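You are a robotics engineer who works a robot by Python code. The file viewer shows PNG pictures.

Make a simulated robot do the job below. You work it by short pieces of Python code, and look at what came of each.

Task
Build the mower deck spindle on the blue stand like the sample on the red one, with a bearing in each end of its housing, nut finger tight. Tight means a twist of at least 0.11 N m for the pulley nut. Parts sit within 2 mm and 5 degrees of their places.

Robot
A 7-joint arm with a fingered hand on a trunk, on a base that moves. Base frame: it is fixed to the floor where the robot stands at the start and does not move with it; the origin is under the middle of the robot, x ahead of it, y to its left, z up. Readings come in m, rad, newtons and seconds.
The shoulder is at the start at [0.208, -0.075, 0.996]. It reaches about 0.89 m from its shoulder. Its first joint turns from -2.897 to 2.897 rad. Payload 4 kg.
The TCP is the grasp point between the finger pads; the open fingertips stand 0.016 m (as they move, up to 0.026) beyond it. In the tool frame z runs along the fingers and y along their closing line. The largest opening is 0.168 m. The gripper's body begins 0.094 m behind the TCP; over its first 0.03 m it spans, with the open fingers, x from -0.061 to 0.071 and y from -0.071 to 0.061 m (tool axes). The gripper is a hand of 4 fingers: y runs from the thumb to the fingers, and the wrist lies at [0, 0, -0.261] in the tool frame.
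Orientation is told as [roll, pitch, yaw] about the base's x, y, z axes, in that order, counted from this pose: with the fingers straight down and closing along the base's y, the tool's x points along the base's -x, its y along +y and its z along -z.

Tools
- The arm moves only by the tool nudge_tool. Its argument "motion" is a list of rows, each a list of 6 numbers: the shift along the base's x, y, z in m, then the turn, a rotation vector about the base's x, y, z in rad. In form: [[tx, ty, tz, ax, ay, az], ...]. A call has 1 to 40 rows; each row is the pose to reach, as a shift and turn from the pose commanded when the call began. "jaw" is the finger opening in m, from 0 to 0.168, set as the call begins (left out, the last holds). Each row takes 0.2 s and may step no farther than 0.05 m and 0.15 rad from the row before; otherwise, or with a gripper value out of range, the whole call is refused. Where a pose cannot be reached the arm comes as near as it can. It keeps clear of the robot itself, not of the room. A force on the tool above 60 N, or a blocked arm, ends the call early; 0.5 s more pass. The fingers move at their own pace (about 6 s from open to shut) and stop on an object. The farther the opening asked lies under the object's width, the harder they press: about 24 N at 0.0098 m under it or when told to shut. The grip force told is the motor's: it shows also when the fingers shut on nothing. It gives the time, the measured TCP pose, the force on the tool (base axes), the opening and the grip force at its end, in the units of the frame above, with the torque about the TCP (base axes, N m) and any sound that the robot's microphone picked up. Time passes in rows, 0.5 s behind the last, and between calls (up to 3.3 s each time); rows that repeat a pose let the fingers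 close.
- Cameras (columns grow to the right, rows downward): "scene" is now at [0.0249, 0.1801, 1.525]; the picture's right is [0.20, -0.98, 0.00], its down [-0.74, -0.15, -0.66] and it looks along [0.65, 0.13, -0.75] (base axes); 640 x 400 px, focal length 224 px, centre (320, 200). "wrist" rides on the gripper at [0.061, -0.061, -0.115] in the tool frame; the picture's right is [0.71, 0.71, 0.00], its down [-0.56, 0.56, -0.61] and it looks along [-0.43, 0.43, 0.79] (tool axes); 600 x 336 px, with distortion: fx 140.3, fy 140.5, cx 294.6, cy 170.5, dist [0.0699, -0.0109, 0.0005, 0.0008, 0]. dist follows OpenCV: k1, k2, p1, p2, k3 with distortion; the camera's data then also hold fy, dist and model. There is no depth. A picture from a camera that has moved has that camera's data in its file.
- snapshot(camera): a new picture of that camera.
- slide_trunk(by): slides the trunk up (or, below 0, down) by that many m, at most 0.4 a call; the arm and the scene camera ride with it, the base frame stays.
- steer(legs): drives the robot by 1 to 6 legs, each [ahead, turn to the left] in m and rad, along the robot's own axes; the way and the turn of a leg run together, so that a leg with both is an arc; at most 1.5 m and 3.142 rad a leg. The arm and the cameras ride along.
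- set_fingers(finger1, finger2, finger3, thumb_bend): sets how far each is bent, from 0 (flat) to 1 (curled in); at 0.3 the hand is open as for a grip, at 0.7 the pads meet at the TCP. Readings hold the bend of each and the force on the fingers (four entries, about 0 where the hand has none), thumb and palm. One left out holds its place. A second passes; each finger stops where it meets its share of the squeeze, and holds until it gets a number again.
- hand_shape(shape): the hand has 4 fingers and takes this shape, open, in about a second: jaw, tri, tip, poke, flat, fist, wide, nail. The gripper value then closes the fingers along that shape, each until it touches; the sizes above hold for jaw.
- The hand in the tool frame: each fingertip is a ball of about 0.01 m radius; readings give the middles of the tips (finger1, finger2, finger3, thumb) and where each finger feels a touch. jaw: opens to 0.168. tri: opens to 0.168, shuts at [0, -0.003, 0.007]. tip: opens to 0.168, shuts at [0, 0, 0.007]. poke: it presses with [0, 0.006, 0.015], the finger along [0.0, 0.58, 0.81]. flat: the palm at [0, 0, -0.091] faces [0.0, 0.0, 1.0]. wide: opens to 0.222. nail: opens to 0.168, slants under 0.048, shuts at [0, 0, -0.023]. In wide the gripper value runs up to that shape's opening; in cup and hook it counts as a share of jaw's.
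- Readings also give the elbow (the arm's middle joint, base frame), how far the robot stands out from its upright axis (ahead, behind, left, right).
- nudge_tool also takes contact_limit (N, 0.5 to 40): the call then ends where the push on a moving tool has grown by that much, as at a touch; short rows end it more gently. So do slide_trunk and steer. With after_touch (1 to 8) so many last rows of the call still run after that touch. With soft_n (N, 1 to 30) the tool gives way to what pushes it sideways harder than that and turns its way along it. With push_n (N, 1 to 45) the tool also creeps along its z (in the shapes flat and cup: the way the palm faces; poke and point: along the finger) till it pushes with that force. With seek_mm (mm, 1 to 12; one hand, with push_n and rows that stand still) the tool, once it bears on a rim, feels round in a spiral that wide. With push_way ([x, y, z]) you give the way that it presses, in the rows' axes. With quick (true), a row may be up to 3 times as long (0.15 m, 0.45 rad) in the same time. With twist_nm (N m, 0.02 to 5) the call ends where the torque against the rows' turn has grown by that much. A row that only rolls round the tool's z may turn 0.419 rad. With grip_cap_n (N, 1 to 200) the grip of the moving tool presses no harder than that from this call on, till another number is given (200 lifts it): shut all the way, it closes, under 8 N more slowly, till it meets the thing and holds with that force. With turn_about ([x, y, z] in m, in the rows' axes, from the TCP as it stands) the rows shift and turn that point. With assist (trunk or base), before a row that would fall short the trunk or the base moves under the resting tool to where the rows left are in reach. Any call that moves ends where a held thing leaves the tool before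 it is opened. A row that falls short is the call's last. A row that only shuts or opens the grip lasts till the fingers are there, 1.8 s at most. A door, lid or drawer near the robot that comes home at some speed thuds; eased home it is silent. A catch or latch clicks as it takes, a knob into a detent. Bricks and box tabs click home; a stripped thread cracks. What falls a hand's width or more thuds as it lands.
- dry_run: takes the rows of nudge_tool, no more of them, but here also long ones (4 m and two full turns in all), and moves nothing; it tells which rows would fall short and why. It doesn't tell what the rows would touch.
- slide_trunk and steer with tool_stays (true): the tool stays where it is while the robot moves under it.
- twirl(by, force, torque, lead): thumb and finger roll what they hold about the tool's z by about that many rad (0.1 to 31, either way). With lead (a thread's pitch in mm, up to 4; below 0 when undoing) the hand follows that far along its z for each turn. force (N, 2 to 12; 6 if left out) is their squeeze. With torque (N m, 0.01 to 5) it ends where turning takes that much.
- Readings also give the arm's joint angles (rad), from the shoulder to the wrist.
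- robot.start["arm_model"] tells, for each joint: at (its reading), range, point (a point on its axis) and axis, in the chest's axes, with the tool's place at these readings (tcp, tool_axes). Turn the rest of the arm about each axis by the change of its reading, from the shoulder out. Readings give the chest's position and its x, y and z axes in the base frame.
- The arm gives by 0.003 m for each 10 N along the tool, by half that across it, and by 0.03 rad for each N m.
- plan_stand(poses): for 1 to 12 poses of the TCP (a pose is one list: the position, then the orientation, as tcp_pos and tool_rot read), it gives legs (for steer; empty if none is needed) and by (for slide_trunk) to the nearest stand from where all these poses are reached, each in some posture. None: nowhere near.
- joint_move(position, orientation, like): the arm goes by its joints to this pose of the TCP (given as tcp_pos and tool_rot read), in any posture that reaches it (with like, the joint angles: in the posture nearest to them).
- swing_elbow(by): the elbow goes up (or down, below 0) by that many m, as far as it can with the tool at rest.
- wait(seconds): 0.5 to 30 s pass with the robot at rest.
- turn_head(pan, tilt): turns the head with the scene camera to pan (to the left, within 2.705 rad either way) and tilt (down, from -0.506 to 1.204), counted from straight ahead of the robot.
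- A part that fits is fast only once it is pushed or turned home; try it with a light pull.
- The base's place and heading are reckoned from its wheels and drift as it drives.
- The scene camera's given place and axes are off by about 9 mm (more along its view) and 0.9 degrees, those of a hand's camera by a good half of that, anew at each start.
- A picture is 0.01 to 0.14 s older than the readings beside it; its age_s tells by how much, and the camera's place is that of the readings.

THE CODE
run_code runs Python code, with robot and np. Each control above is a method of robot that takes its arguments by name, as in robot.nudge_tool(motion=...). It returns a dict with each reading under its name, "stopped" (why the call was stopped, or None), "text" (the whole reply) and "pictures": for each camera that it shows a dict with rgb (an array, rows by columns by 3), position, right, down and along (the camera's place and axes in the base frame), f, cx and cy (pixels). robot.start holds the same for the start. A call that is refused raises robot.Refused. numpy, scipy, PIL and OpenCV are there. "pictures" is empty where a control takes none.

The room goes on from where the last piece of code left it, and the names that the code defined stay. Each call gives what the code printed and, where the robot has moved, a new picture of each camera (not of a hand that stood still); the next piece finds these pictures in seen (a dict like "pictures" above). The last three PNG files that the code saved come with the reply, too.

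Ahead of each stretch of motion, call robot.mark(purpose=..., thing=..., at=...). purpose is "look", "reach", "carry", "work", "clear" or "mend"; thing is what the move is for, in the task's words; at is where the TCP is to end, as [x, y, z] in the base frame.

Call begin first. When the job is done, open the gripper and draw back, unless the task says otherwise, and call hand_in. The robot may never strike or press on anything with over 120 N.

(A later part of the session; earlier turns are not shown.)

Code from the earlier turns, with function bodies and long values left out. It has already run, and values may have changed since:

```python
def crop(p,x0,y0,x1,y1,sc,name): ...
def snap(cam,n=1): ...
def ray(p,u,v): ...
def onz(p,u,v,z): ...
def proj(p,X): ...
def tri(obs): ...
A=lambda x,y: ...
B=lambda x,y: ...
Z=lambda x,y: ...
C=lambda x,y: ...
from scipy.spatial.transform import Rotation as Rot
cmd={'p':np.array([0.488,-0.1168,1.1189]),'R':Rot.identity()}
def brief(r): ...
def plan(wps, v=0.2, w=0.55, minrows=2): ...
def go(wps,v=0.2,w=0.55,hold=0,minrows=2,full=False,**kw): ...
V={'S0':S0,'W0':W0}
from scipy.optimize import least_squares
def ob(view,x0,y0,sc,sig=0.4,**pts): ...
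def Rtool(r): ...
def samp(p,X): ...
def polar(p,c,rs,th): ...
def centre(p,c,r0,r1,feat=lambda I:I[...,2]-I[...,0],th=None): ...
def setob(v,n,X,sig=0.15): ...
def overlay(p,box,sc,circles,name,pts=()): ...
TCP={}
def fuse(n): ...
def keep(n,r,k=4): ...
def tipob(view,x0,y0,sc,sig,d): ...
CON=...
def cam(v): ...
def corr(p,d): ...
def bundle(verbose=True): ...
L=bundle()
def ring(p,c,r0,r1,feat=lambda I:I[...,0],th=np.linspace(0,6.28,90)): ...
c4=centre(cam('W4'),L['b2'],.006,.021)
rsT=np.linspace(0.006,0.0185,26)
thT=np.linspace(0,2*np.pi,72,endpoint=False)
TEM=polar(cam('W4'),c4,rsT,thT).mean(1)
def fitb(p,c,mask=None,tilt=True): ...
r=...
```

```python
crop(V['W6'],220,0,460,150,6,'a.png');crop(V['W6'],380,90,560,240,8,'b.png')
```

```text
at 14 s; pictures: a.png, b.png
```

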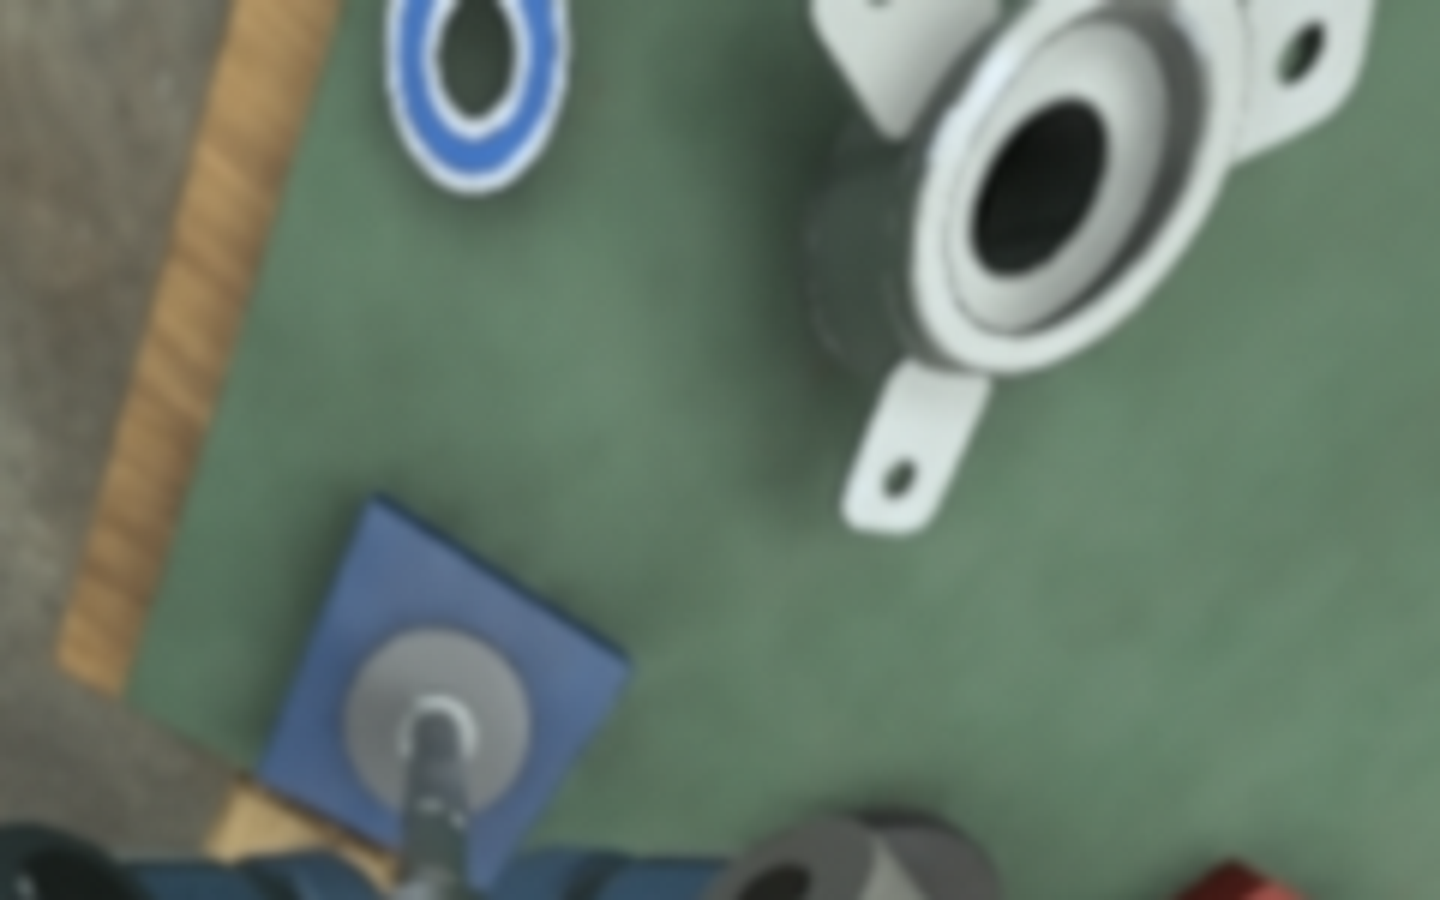

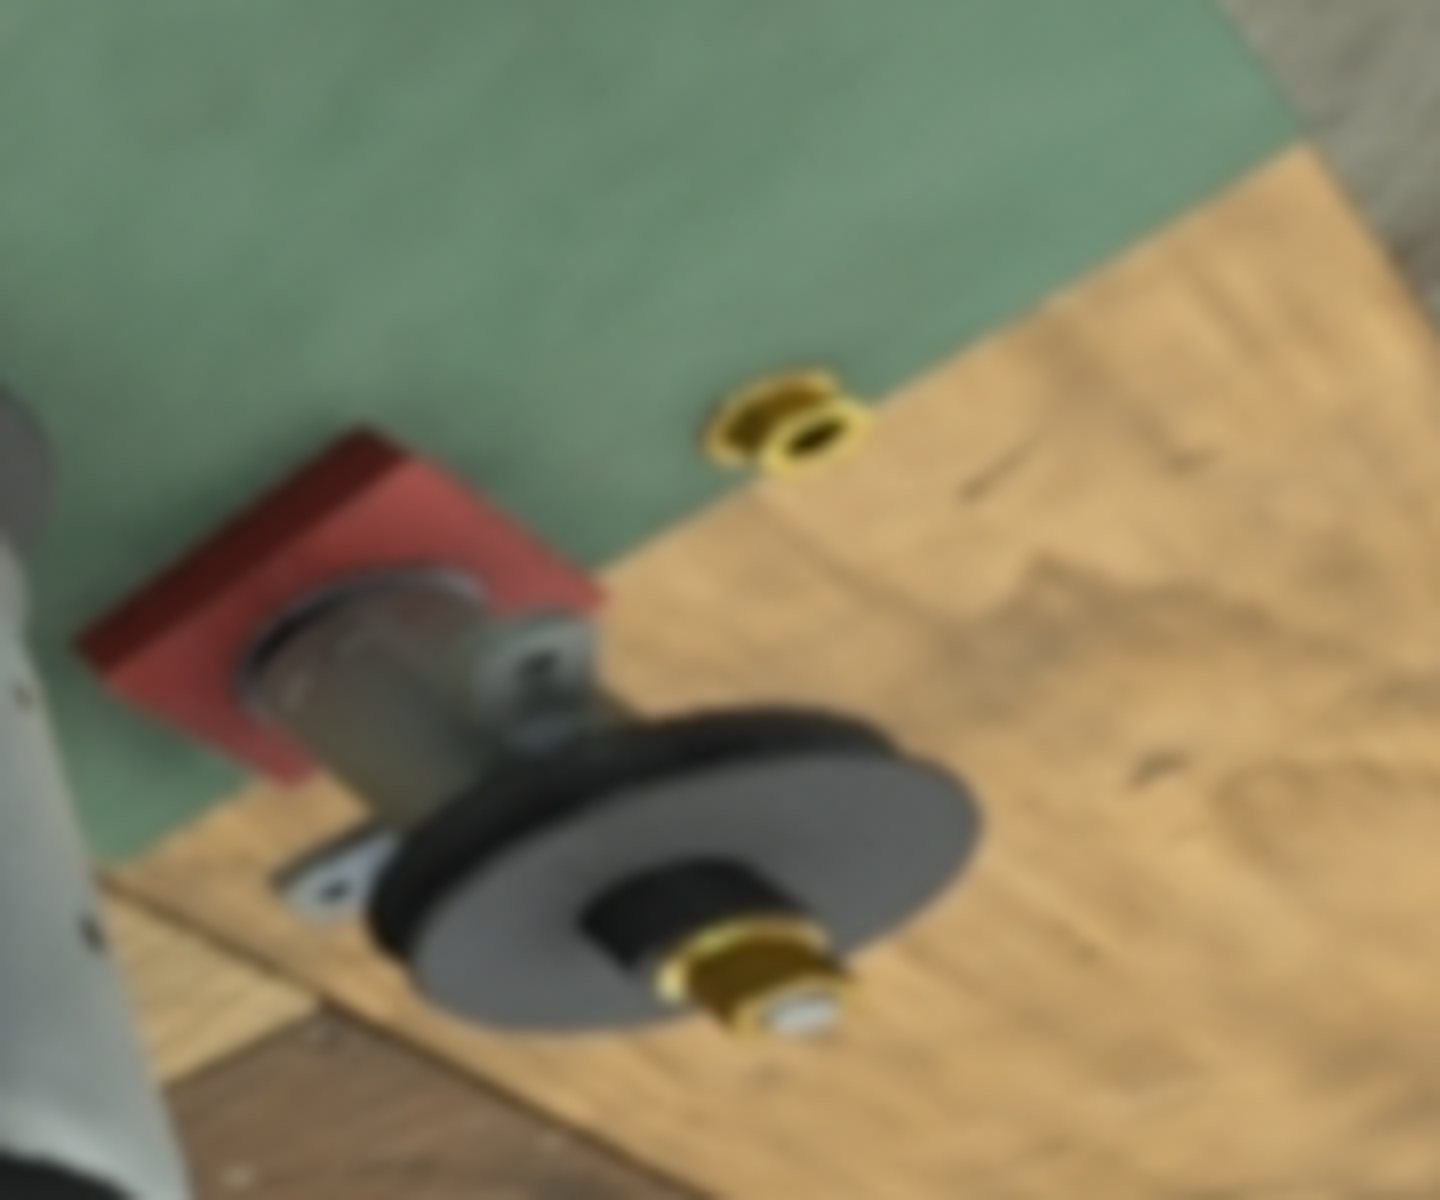

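```python
ob('W6',220,0,6,0.4,e1=(899,478),e3=(1302,52),stNR=(372,497),stNL=(637,672),matFR=(122,702),base=(438,733))
ob('W6',380,90,8,0.4,nut=(814,437),se=(540,665),matNL=(1300,133),rNL=(612,598),stip=(800,1015))
ob('W6',230,90,8,0.4,spot=(303,692))
ob('S0',236,172,14,0.4,stip=(313,158))
print(setob('W6','b1',centre(cam('W6'),onz(cam('W6'),299.6,9,0.882),.006,.021,th=np.linspace(np.pi/4-1.7,np.pi/4+1.7,50)),0.4))
for v in ['S0','W0','W1','W2','W6']:
    p=cam(v); a=np.arctan2(p['position'][1]-.184,p['position'][0]-.647); th=a+np.linspace(-2.3,2.3,60)
    if v=='W2': th=a+np.linspace(-0.5,2.3,40)
    c=centre(p,[0.6473,0.1838,0.894],.018,.033,th=th); print(v,c,setob(v,'disc',c,0.2 if v!='W2' else .6))
CON+= [('disc','base',0,0),('disc','base',1,0)]
L=bundle()
x,cst=fitb(cam('W6'),TCP['6']+[0.001,0.001,-0.007]); print(x,x[:3]-TCP['6'],cst)
for z in (-.0078,-.006,-.005): print(centre(cam('W6'),TCP['6']+[0.001,0.001,z],.0105,.018)-TCP['6'],centre(cam('W5'),TCP['5']+[0.001,0.001,z],.006,.018)-TCP['5'])
```

```text
[299.4653   9.7376]
S0 [0.6457 0.1843 0.894 ] [348.8599 193.1848]
W0 [0.6453 0.1826 0.894 ] [320.9499 202.291 ]
W1 [0.6461 0.1829 0.894 ] [279.8228 200.1065]
W2 [0.6429 0.1778 0.894 ] [138.3362 170.3998]
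W6 [0.6484 0.1829 0.894 ] [292.8051 121.072 ]
{'S': array([ 0.0125,  0.0119,  0.0112, -0.0031, -0.006 ,  0.0025,  0.0001,
       -0.0002,  0.0007, -0.    ]), 'W': array([ 0.0048, -0.0027,  0.0002,  0.0015, -0.0026, -0.0007, -0.0049,
       -0.0014, -0.002 , -0.0037])} [0.0043 0.0043 0.002  0.0031 0.0029 0.0031 0.0036 0.0049 0.0049 0.001
 0.0037 0.0016 0.0017 0.0005 0.0005 0.0011 0.0047 0.0041 0.0051 0.0014] rms 0.6608114765381115 cost 56.54899907442004
b1 [0.5441 0.0924 0.882 ] [0.0008 0.0006 0.0008]
b2 [0.392  0.4168 0.8819] [0.0005 0.0005 0.0008]
base [0.648  0.1823 0.9011] [0.0008 0.0007 0.001 ]
disc [0.648  0.1822 0.8935] [0.0008 0.0007 0.001 ]
e1 [0.5244 0.2141 0.9215] [0.0007 0.0007 0.0007]
e2 [0.492  0.1415 0.9214] [0.0007 0.0006 0.0008]
e3 [0.4449 0.2053 0.9215] [0.0006 0.0005 0.0007]
htop [0.4866 0.187  0.9377] [0.001  0.0011 0.0016]
matFR [0.7219 0.1076 0.8721] [0.0012 0.001  0.0006]
matNL [0.3223 0.4943 0.8723] [0.0011 0.0011 0.0005]
matNR [0.4384 0.0348 0.8721] [0.001  0.0009 0.0005]
nut [0.4151 0.4982 0.884 ] [0.0007 0.0011 0.0011]
pul [0.59   0.3519 0.9029] [0.0023 0.0009 0.0017]
rNL [0.4636 0.5132 0.8907] [0.0008 0.001  0.0008]
se [0.5052 0.4371 0.9518] [0.0007 0.0009 0.0009]
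spot [0.8199 0.2522 0.8578] [0.0019 0.0013 0.0014]
stFL [0.6798 0.2366 0.8907] [0.0014 0.001  0.0008]
stNL [0.5942 0.2139 0.8907] [0.0009 0.0008 0.0008]
stNR [0.6179 0.1281 0.8907] [0.0009 0.0008 0.0007]
stip [0.5188 0.4799 1.0155] [0.0008 0.0015 0.001 ]
tip [0.648  0.1823 1.0145] [0.0009 0.0007 0.001 ]
S0 stNR [0.1352 0.4744]
S0 matFR [-0.1557 -0.6336]
W1 stNR [-0.0884  0.5497]
W2 base [-0.1497 -0.7008]
W6 spot [0.4052 0.6299]
W2 disc [2.0434 1.589 ]
W4 [0.3921 0.3828 0.8828] [0.9285 0.5617]
[0.6467 0.183  1.0418 0.0311 0.0691] [-0.0001  0.0002 -0.0062] 7328.753164356761
[ 0.0009  0.0016 -0.0078] [ 0.0011  0.0015 -0.0078]
[-0.      0.0007 -0.006 ] [ 0.0002  0.0006 -0.006 ]
[-0.0005  0.0002 -0.005 ] [-0.0004  0.0001 -0.005 ]
at 14 s; pictures: none, as the robot has not moved
```

```python
robot.mark(purpose='carry',thing='lower bearing',at=[0.648,0.182,0.925])
r=go([[0.6474,0.1824,1.040,0],[0.6474,0.1824,0.992,0]],v=0.03,contact_limit=4); keep('7',r)
crop(V['W7'],230,100,360,230,8,'a.png')
```

```text
stopped None; t 17.0; tcp_pos [0.6473, 0.182, 0.9902]; tool_rot [0.002, 0.001, 0.0]; contact_force [-0.3, -0.3, -1.0]; wrist_torque [0.01, -0.01, -0.01]; opening 0.0333; grasp_force 11.9; finger forces [11.1, 11.6, 10.6, 0.1, 12.6, 0.0]; fingertips [[0.0267, -0.0002, 0.0078], [-0.0001, 0.0262, 0.0066], [-0.0255, 0.0002, 0.0062], [0.0002, -0.0258, 0.0069]]; joint angles [-0.133, -0.23, 0.541, 1.265, -0.002, 1.335, -1.208]; 
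tcp fused [0.6476 0.182  0.9896] cmd [0.6474 0.1824 0.992 ]
at 17 s; pictures: scene, wrist, a.png
```

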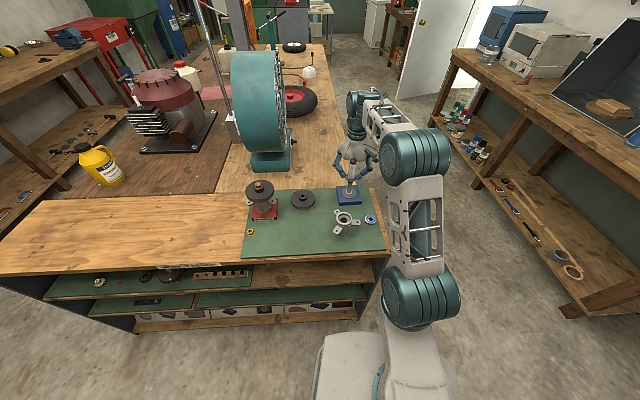

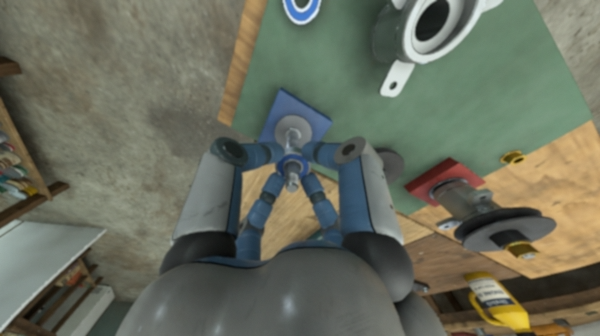

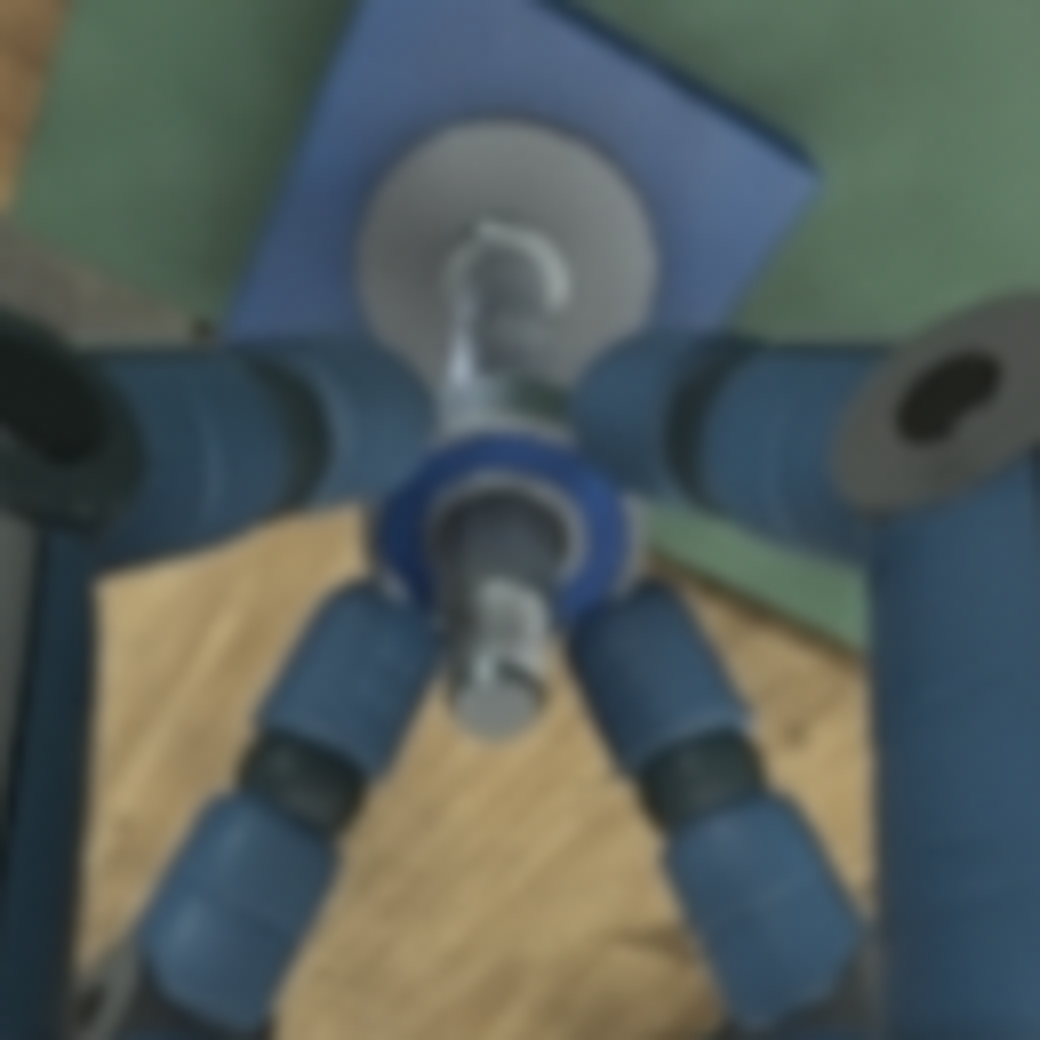

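```python
print(onz(cam('W7'),230+496/8,100+709/8,1.0145))
r=go([[0.6478,0.1821,0.985,0],[0.6478,0.1821,0.927,0]],v=0.03,contact_limit=5,full=True); keep('8',r)
crop(V['W8'],230,120,360,260,8,'a.png');crop(V['S8'],310,140,390,220,12,'b.png')
```

```text
[0.6486 0.1825 1.0145]
t: 20.5
tcp_pos: [0.6469, 0.1823, 0.9259]
tool_rot: [0.002, 0.001, 0.0]
contact_force: [0.2, -0.2, -0.6]
wrist_torque: [0.02, -0.03, -0.01]
opening: 0.0333
grasp_force: 11.7
shape: jaw
bend: [0.62, 0.62, 0.62, 0.62]
finger forces: [11.2, 11.9, 10.7, 0.1, 12.6, 0.0]
fingertips: [[0.0267, -0.0002, 0.0078], [-0.0001, 0.0262, 0.0066], [-0.0255, 0.0002, 0.0062], [0.0002, -0.0258, 0.0069]]
touch: [[0.02, 0.0007, 0.0064], [-0.0007, 0.0205, 0.0071], [-0.0187, 0.0001, 0.0061], [-0.0002, -0.0189, 0.0075]]
joint angles: [-0.115, -0.251, 0.602, 1.396, -0.002, 1.143, -1.204]
elbow: [0.3902, 0.0831, 1.2708]
joints allow a turn about the tool's z of: [4.363, -1.92]
trunk travel left (down, up): [-0.56, 0.03]
robot x, y, heading: [-0.0021, -0.0008, 0.003]
stands out: [0.723, 0.255, 0.267, 0.267]
chest position: [-0.0002, 0.0001, 1.0762]
chest axes: [[1.0, 0.0, -0.0001], [0.0, 1.0, -0.0001], [0.0001, 0.0001, 1.0]]
head pan, tilt: [0.199, 0.85]
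tcp fused [0.6471 0.1822 0.9257] cmd [0.6478 0.1821 0.927 ]
at 20 s; pictures: scene, wrist, a.png, b.png
```

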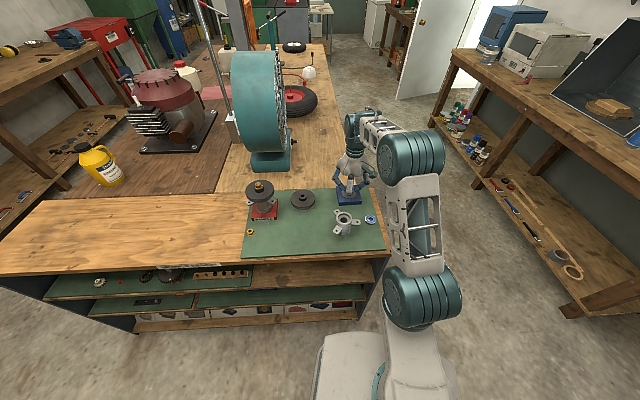

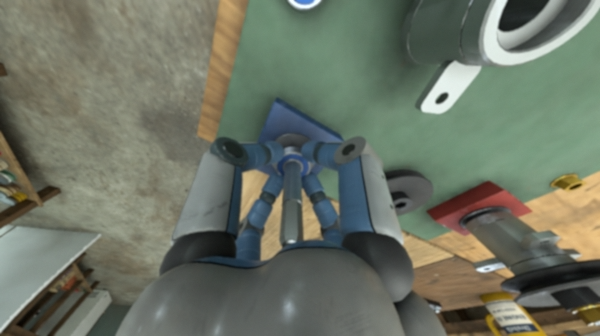

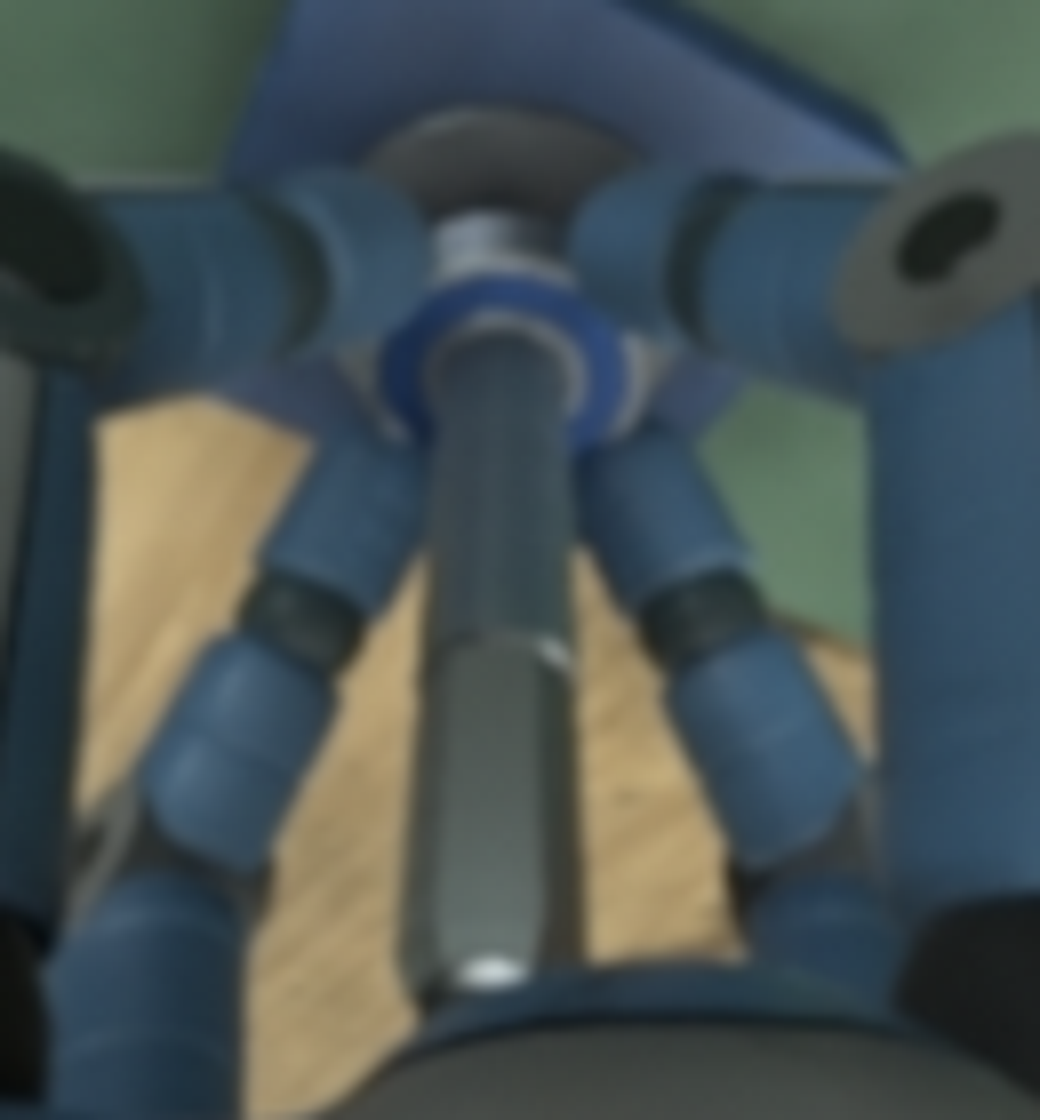

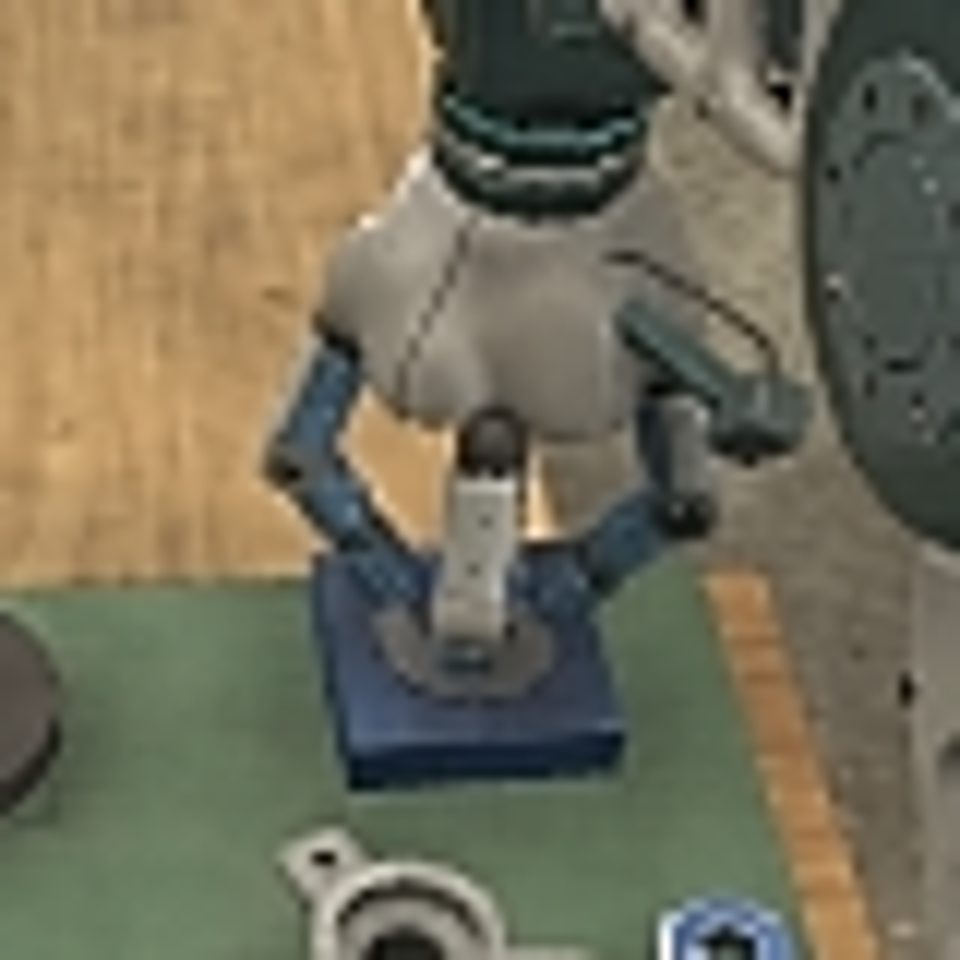

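```python
r=go([[0.6482,0.1821,0.918,0]],v=0.01,contact_limit=3,full=True); keep('9',r)
crop(V['W9'],260,150,330,255,12,'a.png');crop(V['W8'],370,150,450,230,12,'b.png');crop(V['W8'],420,160,600,336,6,'c.png')
```

```text
t: 22.1
tcp_pos: [0.6495, 0.1816, 0.9206]
tool_rot: [0.002, 0.001, 0.0]
contact_force: [-0.6, 0.0, 2.2]
wrist_torque: [0.01, -0.01, 0.01]
opening: 0.0333
grasp_force: 11.9
shape: jaw
bend: [0.62, 0.62, 0.62, 0.62]
finger forces: [11.5, 11.9, 10.8, 0.1, 12.8, 2.2]
fingertips: [[0.0267, -0.0002, 0.0078], [-0.0001, 0.0262, 0.0066], [-0.0255, 0.0002, 0.0062], [0.0002, -0.0258, 0.0069]]
touch: [[0.0202, 0.0, 0.007], [-0.0002, 0.02, 0.006], [-0.0186, -0.0001, 0.0058], [0.0004, -0.0192, 0.0068]]
joint angles: [-0.115, -0.251, 0.606, 1.401, -0.002, 1.133, -1.204]
elbow: [0.3919, 0.0833, 1.27]
joints allow a turn about the tool's z of: [4.363, -1.92]
trunk travel left (down, up): [-0.56, 0.03]
robot x, y, heading: [-0.0021, -0.0008, 0.003]
stands out: [0.723, 0.255, 0.267, 0.267]
chest position: [-0.0003, 0.0001, 1.0761]
chest axes: [[1.0, 0.0, 0.0001], [0.0, 1.0, -0.0001], [-0.0001, 0.0001, 1.0]]
head pan, tilt: [0.199, 0.85]
stopped in row 5: the force on the tool changed by as much as was asked; the commanded pose now lies on the row's line, as far along as the tool got
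tcp fused [0.6492 0.1819 0.9212] cmd [0.6495 0.1816 0.9206]
at 22 s; pictures: scene, wrist, a.png, b.png, c.png
```

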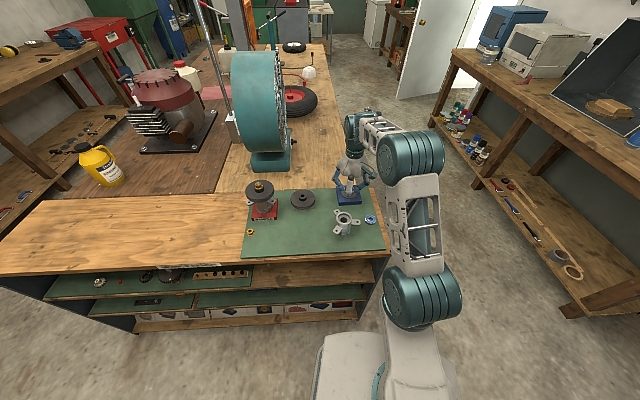

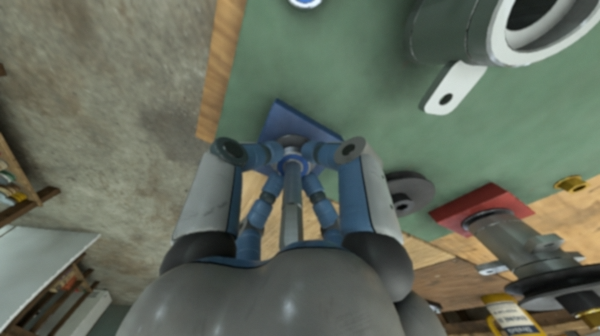

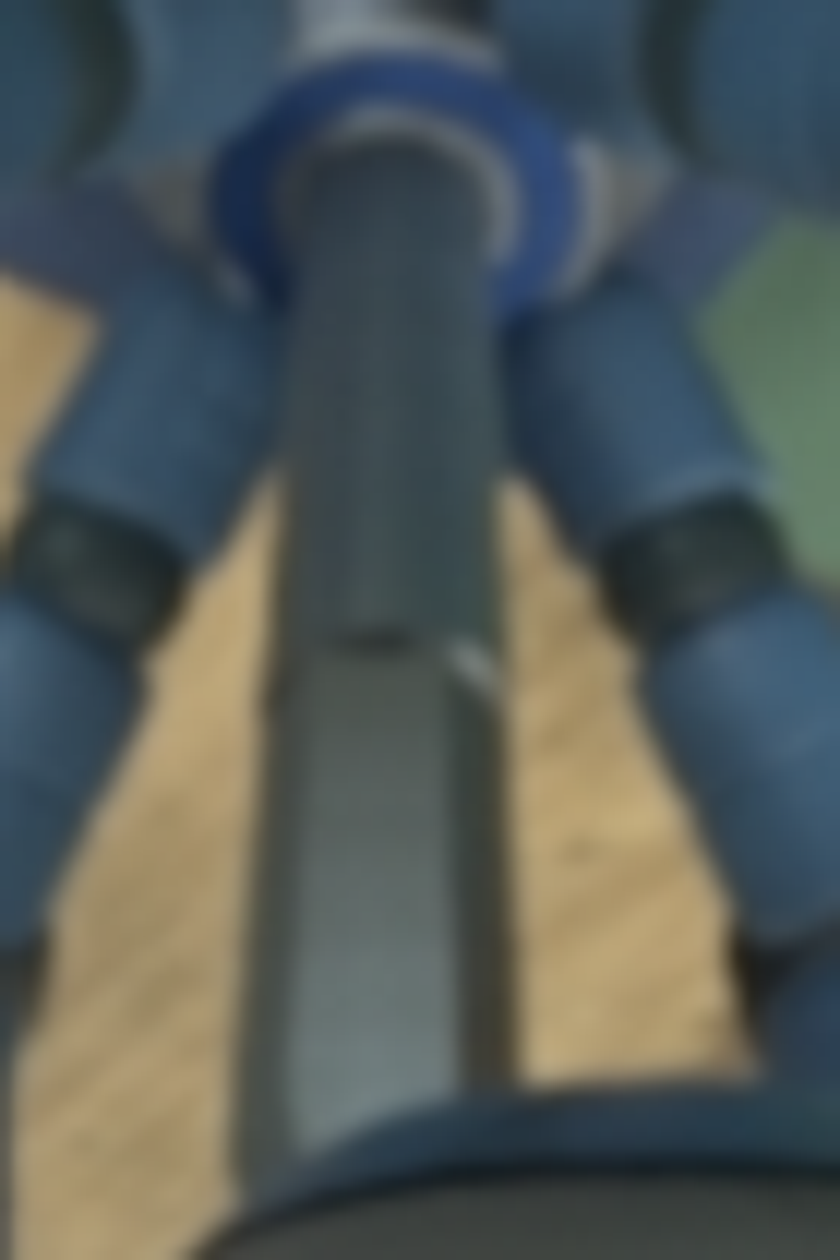

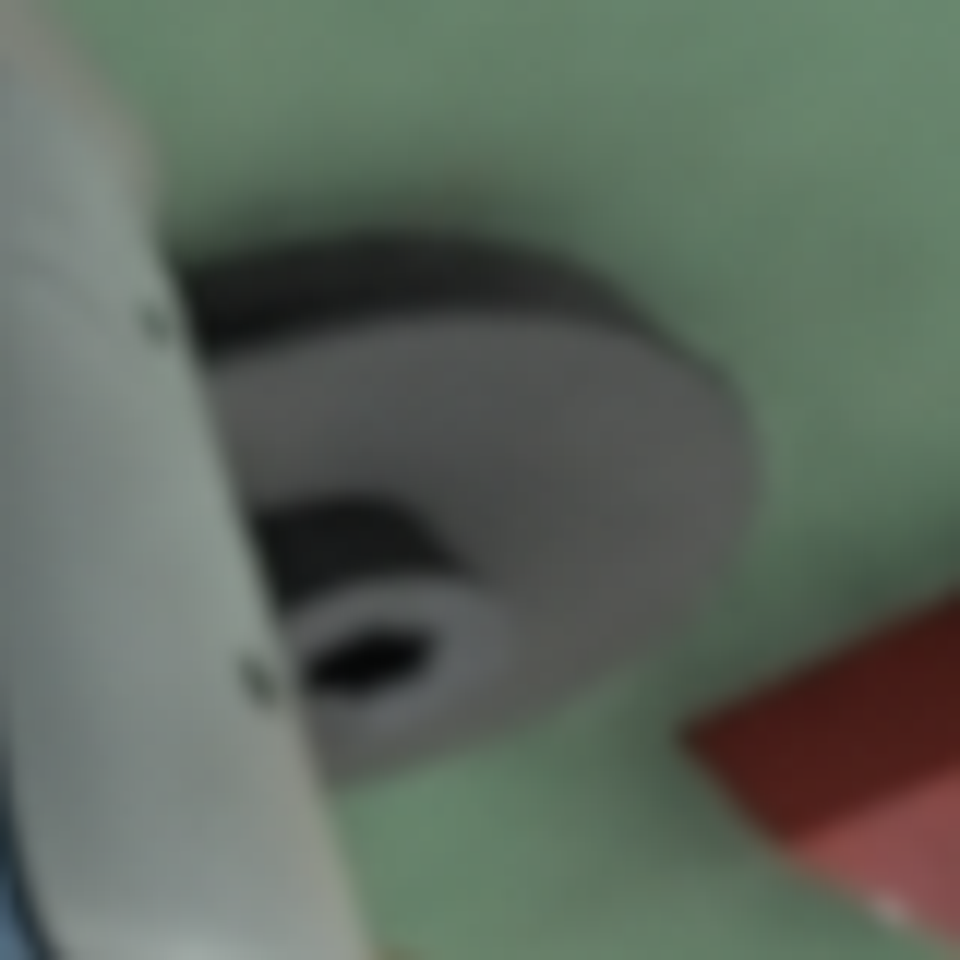

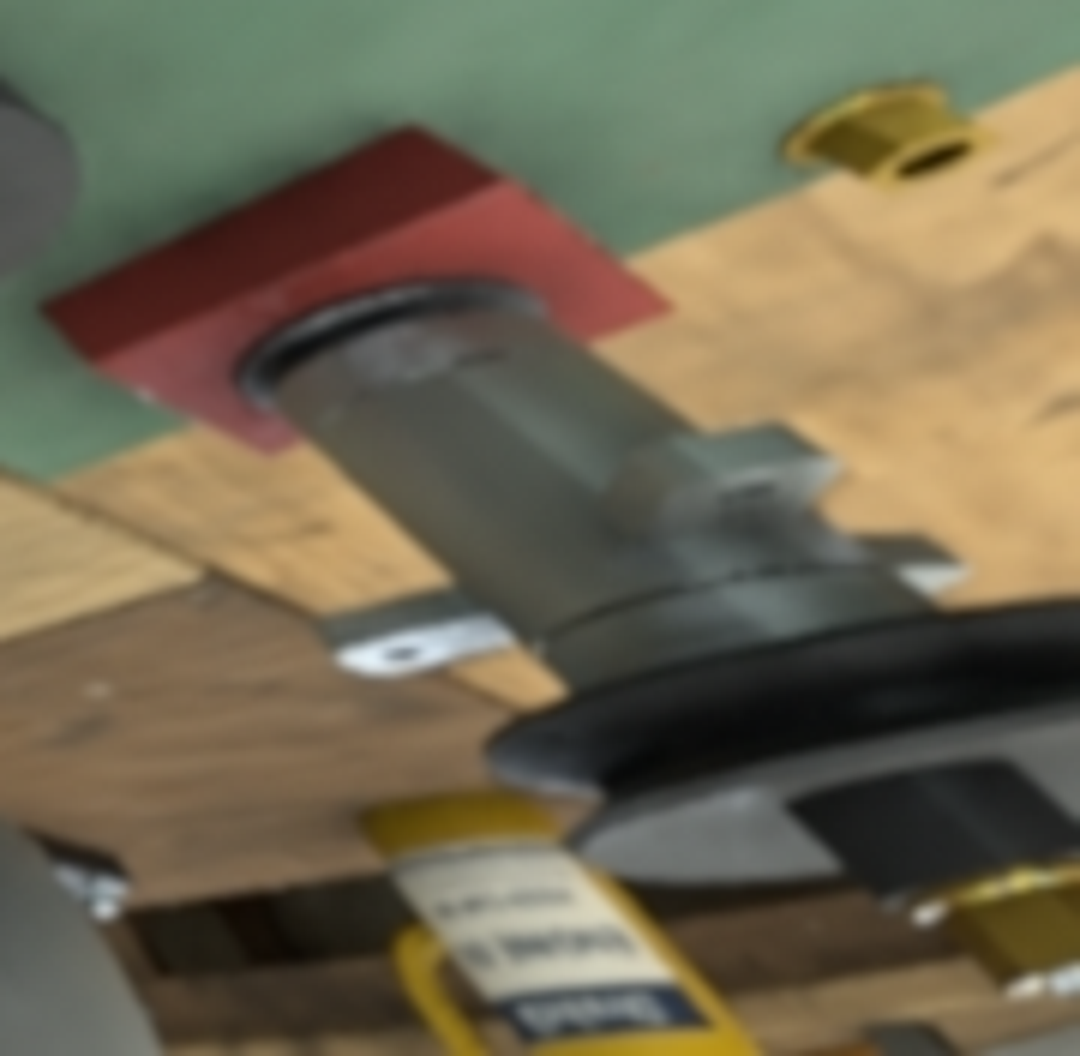

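```python
cmd['p']=np.array([0.6482,0.1821,0.9222]);cmd['yaw']=0.
robot.mark(purpose='clear',thing='lower bearing',at=[0.648,0.182,1.05])
r=go([[0.6482,0.1821,0.9232,0]],minrows=2,jaw=0.074); keep('10',r)
crop(V['W10'],230,110,360,240,8,'a.png')
for n in ['9','10']:
  for z in (.911,.913,.915): print(n,centre(cam('W'+n),[.648,.182,z],.0105,.018,th=np.radians(225)+np.linspace(-1.9,1.9,50)))
```

```text
stopped None; t 23.7; tcp_pos [0.6479, 0.1813, 0.9226]; tool_rot [0.002, 0.001, 0.0]; contact_force [0.5, -0.1, 0.9]; wrist_torque [0.05, 0.03, 0.04]; opening 0.0734; grasp_force 0.0; finger forces [0.0, 0.0, 0.0, 0.0, 0.1, 1.1]; fingertips [[0.0459, 0.0004, 0.007], [0.0, 0.0466, 0.0072], [-0.0464, 0.0009, 0.0061], [-0.0007, -0.0464, 0.007]]; joint angles [-0.115, -0.251, 0.606, 1.401, -0.002, 1.134, -1.203]; 
tcp fused [0.6484 0.1817 0.9225] cmd [0.6482 0.1821 0.9232]
9 [0.6519 0.1843 0.911 ]
9 [0.6508 0.1833 0.913 ]
9 [0.6497 0.1822 0.915 ]
10 [0.6502 0.1831 0.911 ]
10 [0.6491 0.1821 0.913 ]
10 [0.648  0.1811 0.915 ]
at 24 s; pictures: scene, wrist, a.png
```

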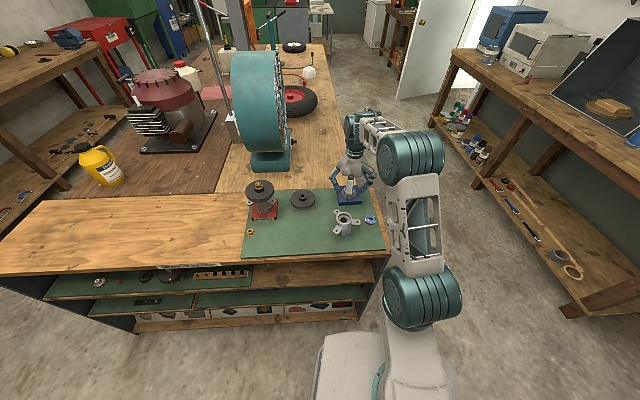

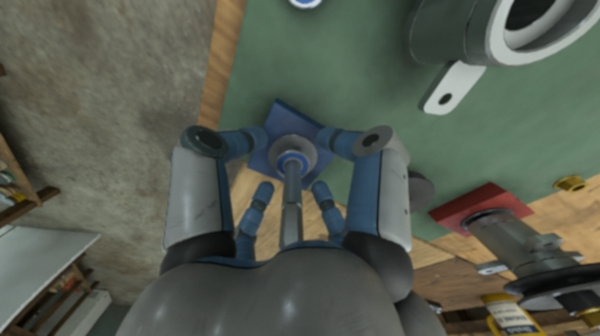

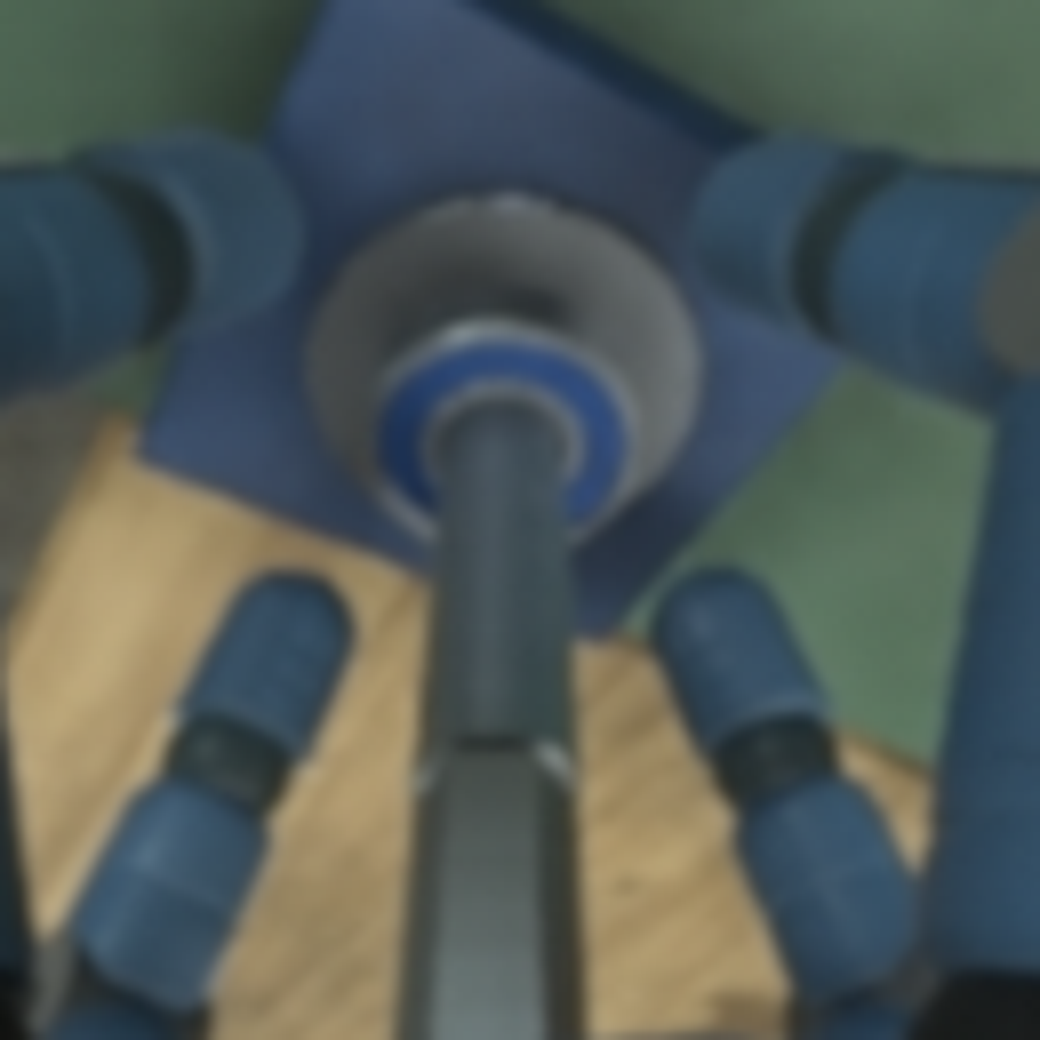

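```python
ob('W8',420,160,6,0.5,rNL=(678,306),rNR=(503,180),rFR=(92,366),rFL=(268,456),se=(752,492),se2=(401,655),nut=(938,156))
ob('W6',380,90,8,0.4,rNR=(412,455),rFR=(105,685),rFL=(285,788),se2=(336,891))
ob('W8',370,150,12,0.3,pul=(369,663))
ob('W7',230,100,8,0.25,tip=(496,709),stNL=(826,182))
ob('W10',230,110,8,0.4,stFR=(135,457),stFL=(600,648))
for v in ['W7','W10']:
    p=cam(v); th=np.radians(225)+np.linspace(-2.0,2.0,60)
    c=centre(p,L['disc'],.023,.033,th=th); print(v,c,setob(v,'disc',c,0.2))
for v in ['W7','W8','W10','W6','W1']:
    c=centre(cam(v),L['e1'],.001,.006,feat=lambda I:I.mean(-1)); print(v,c,setob(v,'e1',c,0.3))
CON+=[('rNL','rNR',2,0),('rNL','rFR',2,0),('rNL','rFL',2,0),('se','se2',2,0)]
L=bundle()
ang=lambda a,b: np.degrees(np.arctan2(*(a-b)[1::-1]))
hc=(L['e1']+L['e2']+L['e3'])/3
print('housing',hc,[ang(L[e],hc)%120 for e in('e1','e2','e3')])
print('sample ears',ang(L['se'],L['stip'])%120,ang(L['se2'],L['stip'])%120,'red',ang(L['rFR'],L['rNR']),ang(L['rFL'],L['rNL']),'blue',ang(L['stFL'],L['stNL']),ang(L['stFR'],L['stNR']))
overlay(cam('W6'),(340,0,460,100),10,[(*hc[:2],.9377,.026),(*hc[:2],.9377,.0205),(*hc[:2],.9257,.0115),(*hc[:2],.871,.026)],'a.png')
overlay(cam('W8'),(390,0,600,130),6,[(*hc[:2],.9377,.026),(*hc[:2],.9377,.0205),(*hc[:2],.9257,.0115),(*hc[:2],.871,.026)],'b.png')
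```

```text
W7 [0.6484 0.1822 0.8935] [293.2121 133.6362]
W10 [0.6497 0.1825 0.8935] [292.9181 157.0397]
W7 [0.5247 0.2137 0.9215] [393.2502  85.7713]
W8 [0.5243 0.2149 0.9215] [441.9196  98.4655]
W10 [0.526  0.214  0.9215] [445.2583  99.2455]
W6 [0.5243 0.2143 0.9215] [369.9579  79.9322]
W1 [0.5247 0.2147 0.9215] [321.8955 191.769 ]
{'S': array([ 0.0148,  0.0113,  0.0102, -0.0027, -0.0044,  0.0028,  0.0003,
        0.0001,  0.0008,  0.    ]), 'W': array([ 0.0029, -0.0025, -0.0011,  0.0017, -0.0029, -0.001 , -0.0031,
        0.0008, -0.0026, -0.003 ])} [0.0039 0.004  0.0019 0.0029 0.0027 0.0031 0.0036 0.0048 0.0049 0.001
 0.0028 0.0012 0.0012 0.0004 0.0004 0.0009 0.0034 0.0027 0.0044 0.0012] rms 0.6489474657218458 cost 68.6446485624894
b1 [0.5448 0.0926 0.8819] [0.0005 0.0005 0.0007]
b2 [0.3923 0.4169 0.8818] [0.0005 0.0005 0.0008]
base [0.6487 0.1826 0.9011] [0.0005 0.0005 0.0009]
disc [0.6487 0.1825 0.8938] [0.0005 0.0005 0.0009]
e1 [0.5249 0.2143 0.9212] [0.0004 0.0005 0.0007]
e2 [0.4925 0.1415 0.9212] [0.0006 0.0005 0.0007]
e3 [0.4453 0.2053 0.9212] [0.0005 0.0005 0.0007]
htop [0.487  0.1872 0.9376] [0.001  0.0011 0.0016]
matFR [0.7228 0.108  0.872 ] [0.001  0.0008 0.0006]
matNL [0.3228 0.4939 0.8723] [0.001  0.0011 0.0005]
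matNR [0.4391 0.0348 0.8721] [0.0008 0.0009 0.0005]
nut [0.4151 0.4975 0.8843] [0.0006 0.0011 0.0009]
pul [0.5941 0.3533 0.9008] [0.0006 0.0008 0.0008]
rFL [0.5502 0.5356 0.8909] [0.0009 0.0018 0.0008]
rFR [0.572  0.4518 0.8909] [0.0008 0.0015 0.0008]
rNL [0.4637 0.5132 0.8909] [0.0007 0.0009 0.0007]
rNR [0.487  0.4273 0.8909] [0.0007 0.0013 0.0008]
se [0.5054 0.4373 0.9516] [0.0006 0.0008 0.0007]
se2 [0.5627 0.4928 0.9516] [0.0007 0.0018 0.0008]
spot [0.8211 0.2529 0.8579] [0.0016 0.001  0.0013]
stFL [0.6801 0.2375 0.891 ] [0.0008 0.0007 0.0007]
stFR [0.7034 0.1524 0.8909] [0.0009 0.0007 0.0008]
stNL [0.5947 0.2143 0.8907] [0.0005 0.0005 0.0007]
stNR [0.6185 0.1285 0.8909] [0.0007 0.0006 0.0007]
stip [0.5187 0.4799 1.0155] [0.0008 0.0015 0.001 ]
tip [0.6486 0.1827 1.0147] [0.0005 0.0005 0.0008]
S0 stNR [0.1358 0.4716]
S0 stFL [-0.4233  0.0118]
S0 matFR [-0.1627 -0.6158]
W1 stNR [-0.0599  0.562 ]
W2 b1 [0.1972 0.6704]
W2 base [-0.1489 -0.7028]
W3 pul [1.0418 0.8214]
S0 b2 [-0.2222 -0.0505]
W6 matNL [0.5667 0.2369]
W6 spot [0.3734 0.6528]
W2 disc [1.9897 1.6166]
W4 [0.3921 0.3828 0.8828] [0.9249 0.5362]
housing [0.4876 0.187  0.9212] [np.float64(36.11561055559761), np.float64(36.17354085160781), np.float64(36.62402967631385)]
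sample ears 12.645072643630755 16.285029883114458 red 16.09122877293649 14.53786964611988 blue 15.177303782167634 15.760230689144173
at 24 s; pictures: a.png, b.png
```

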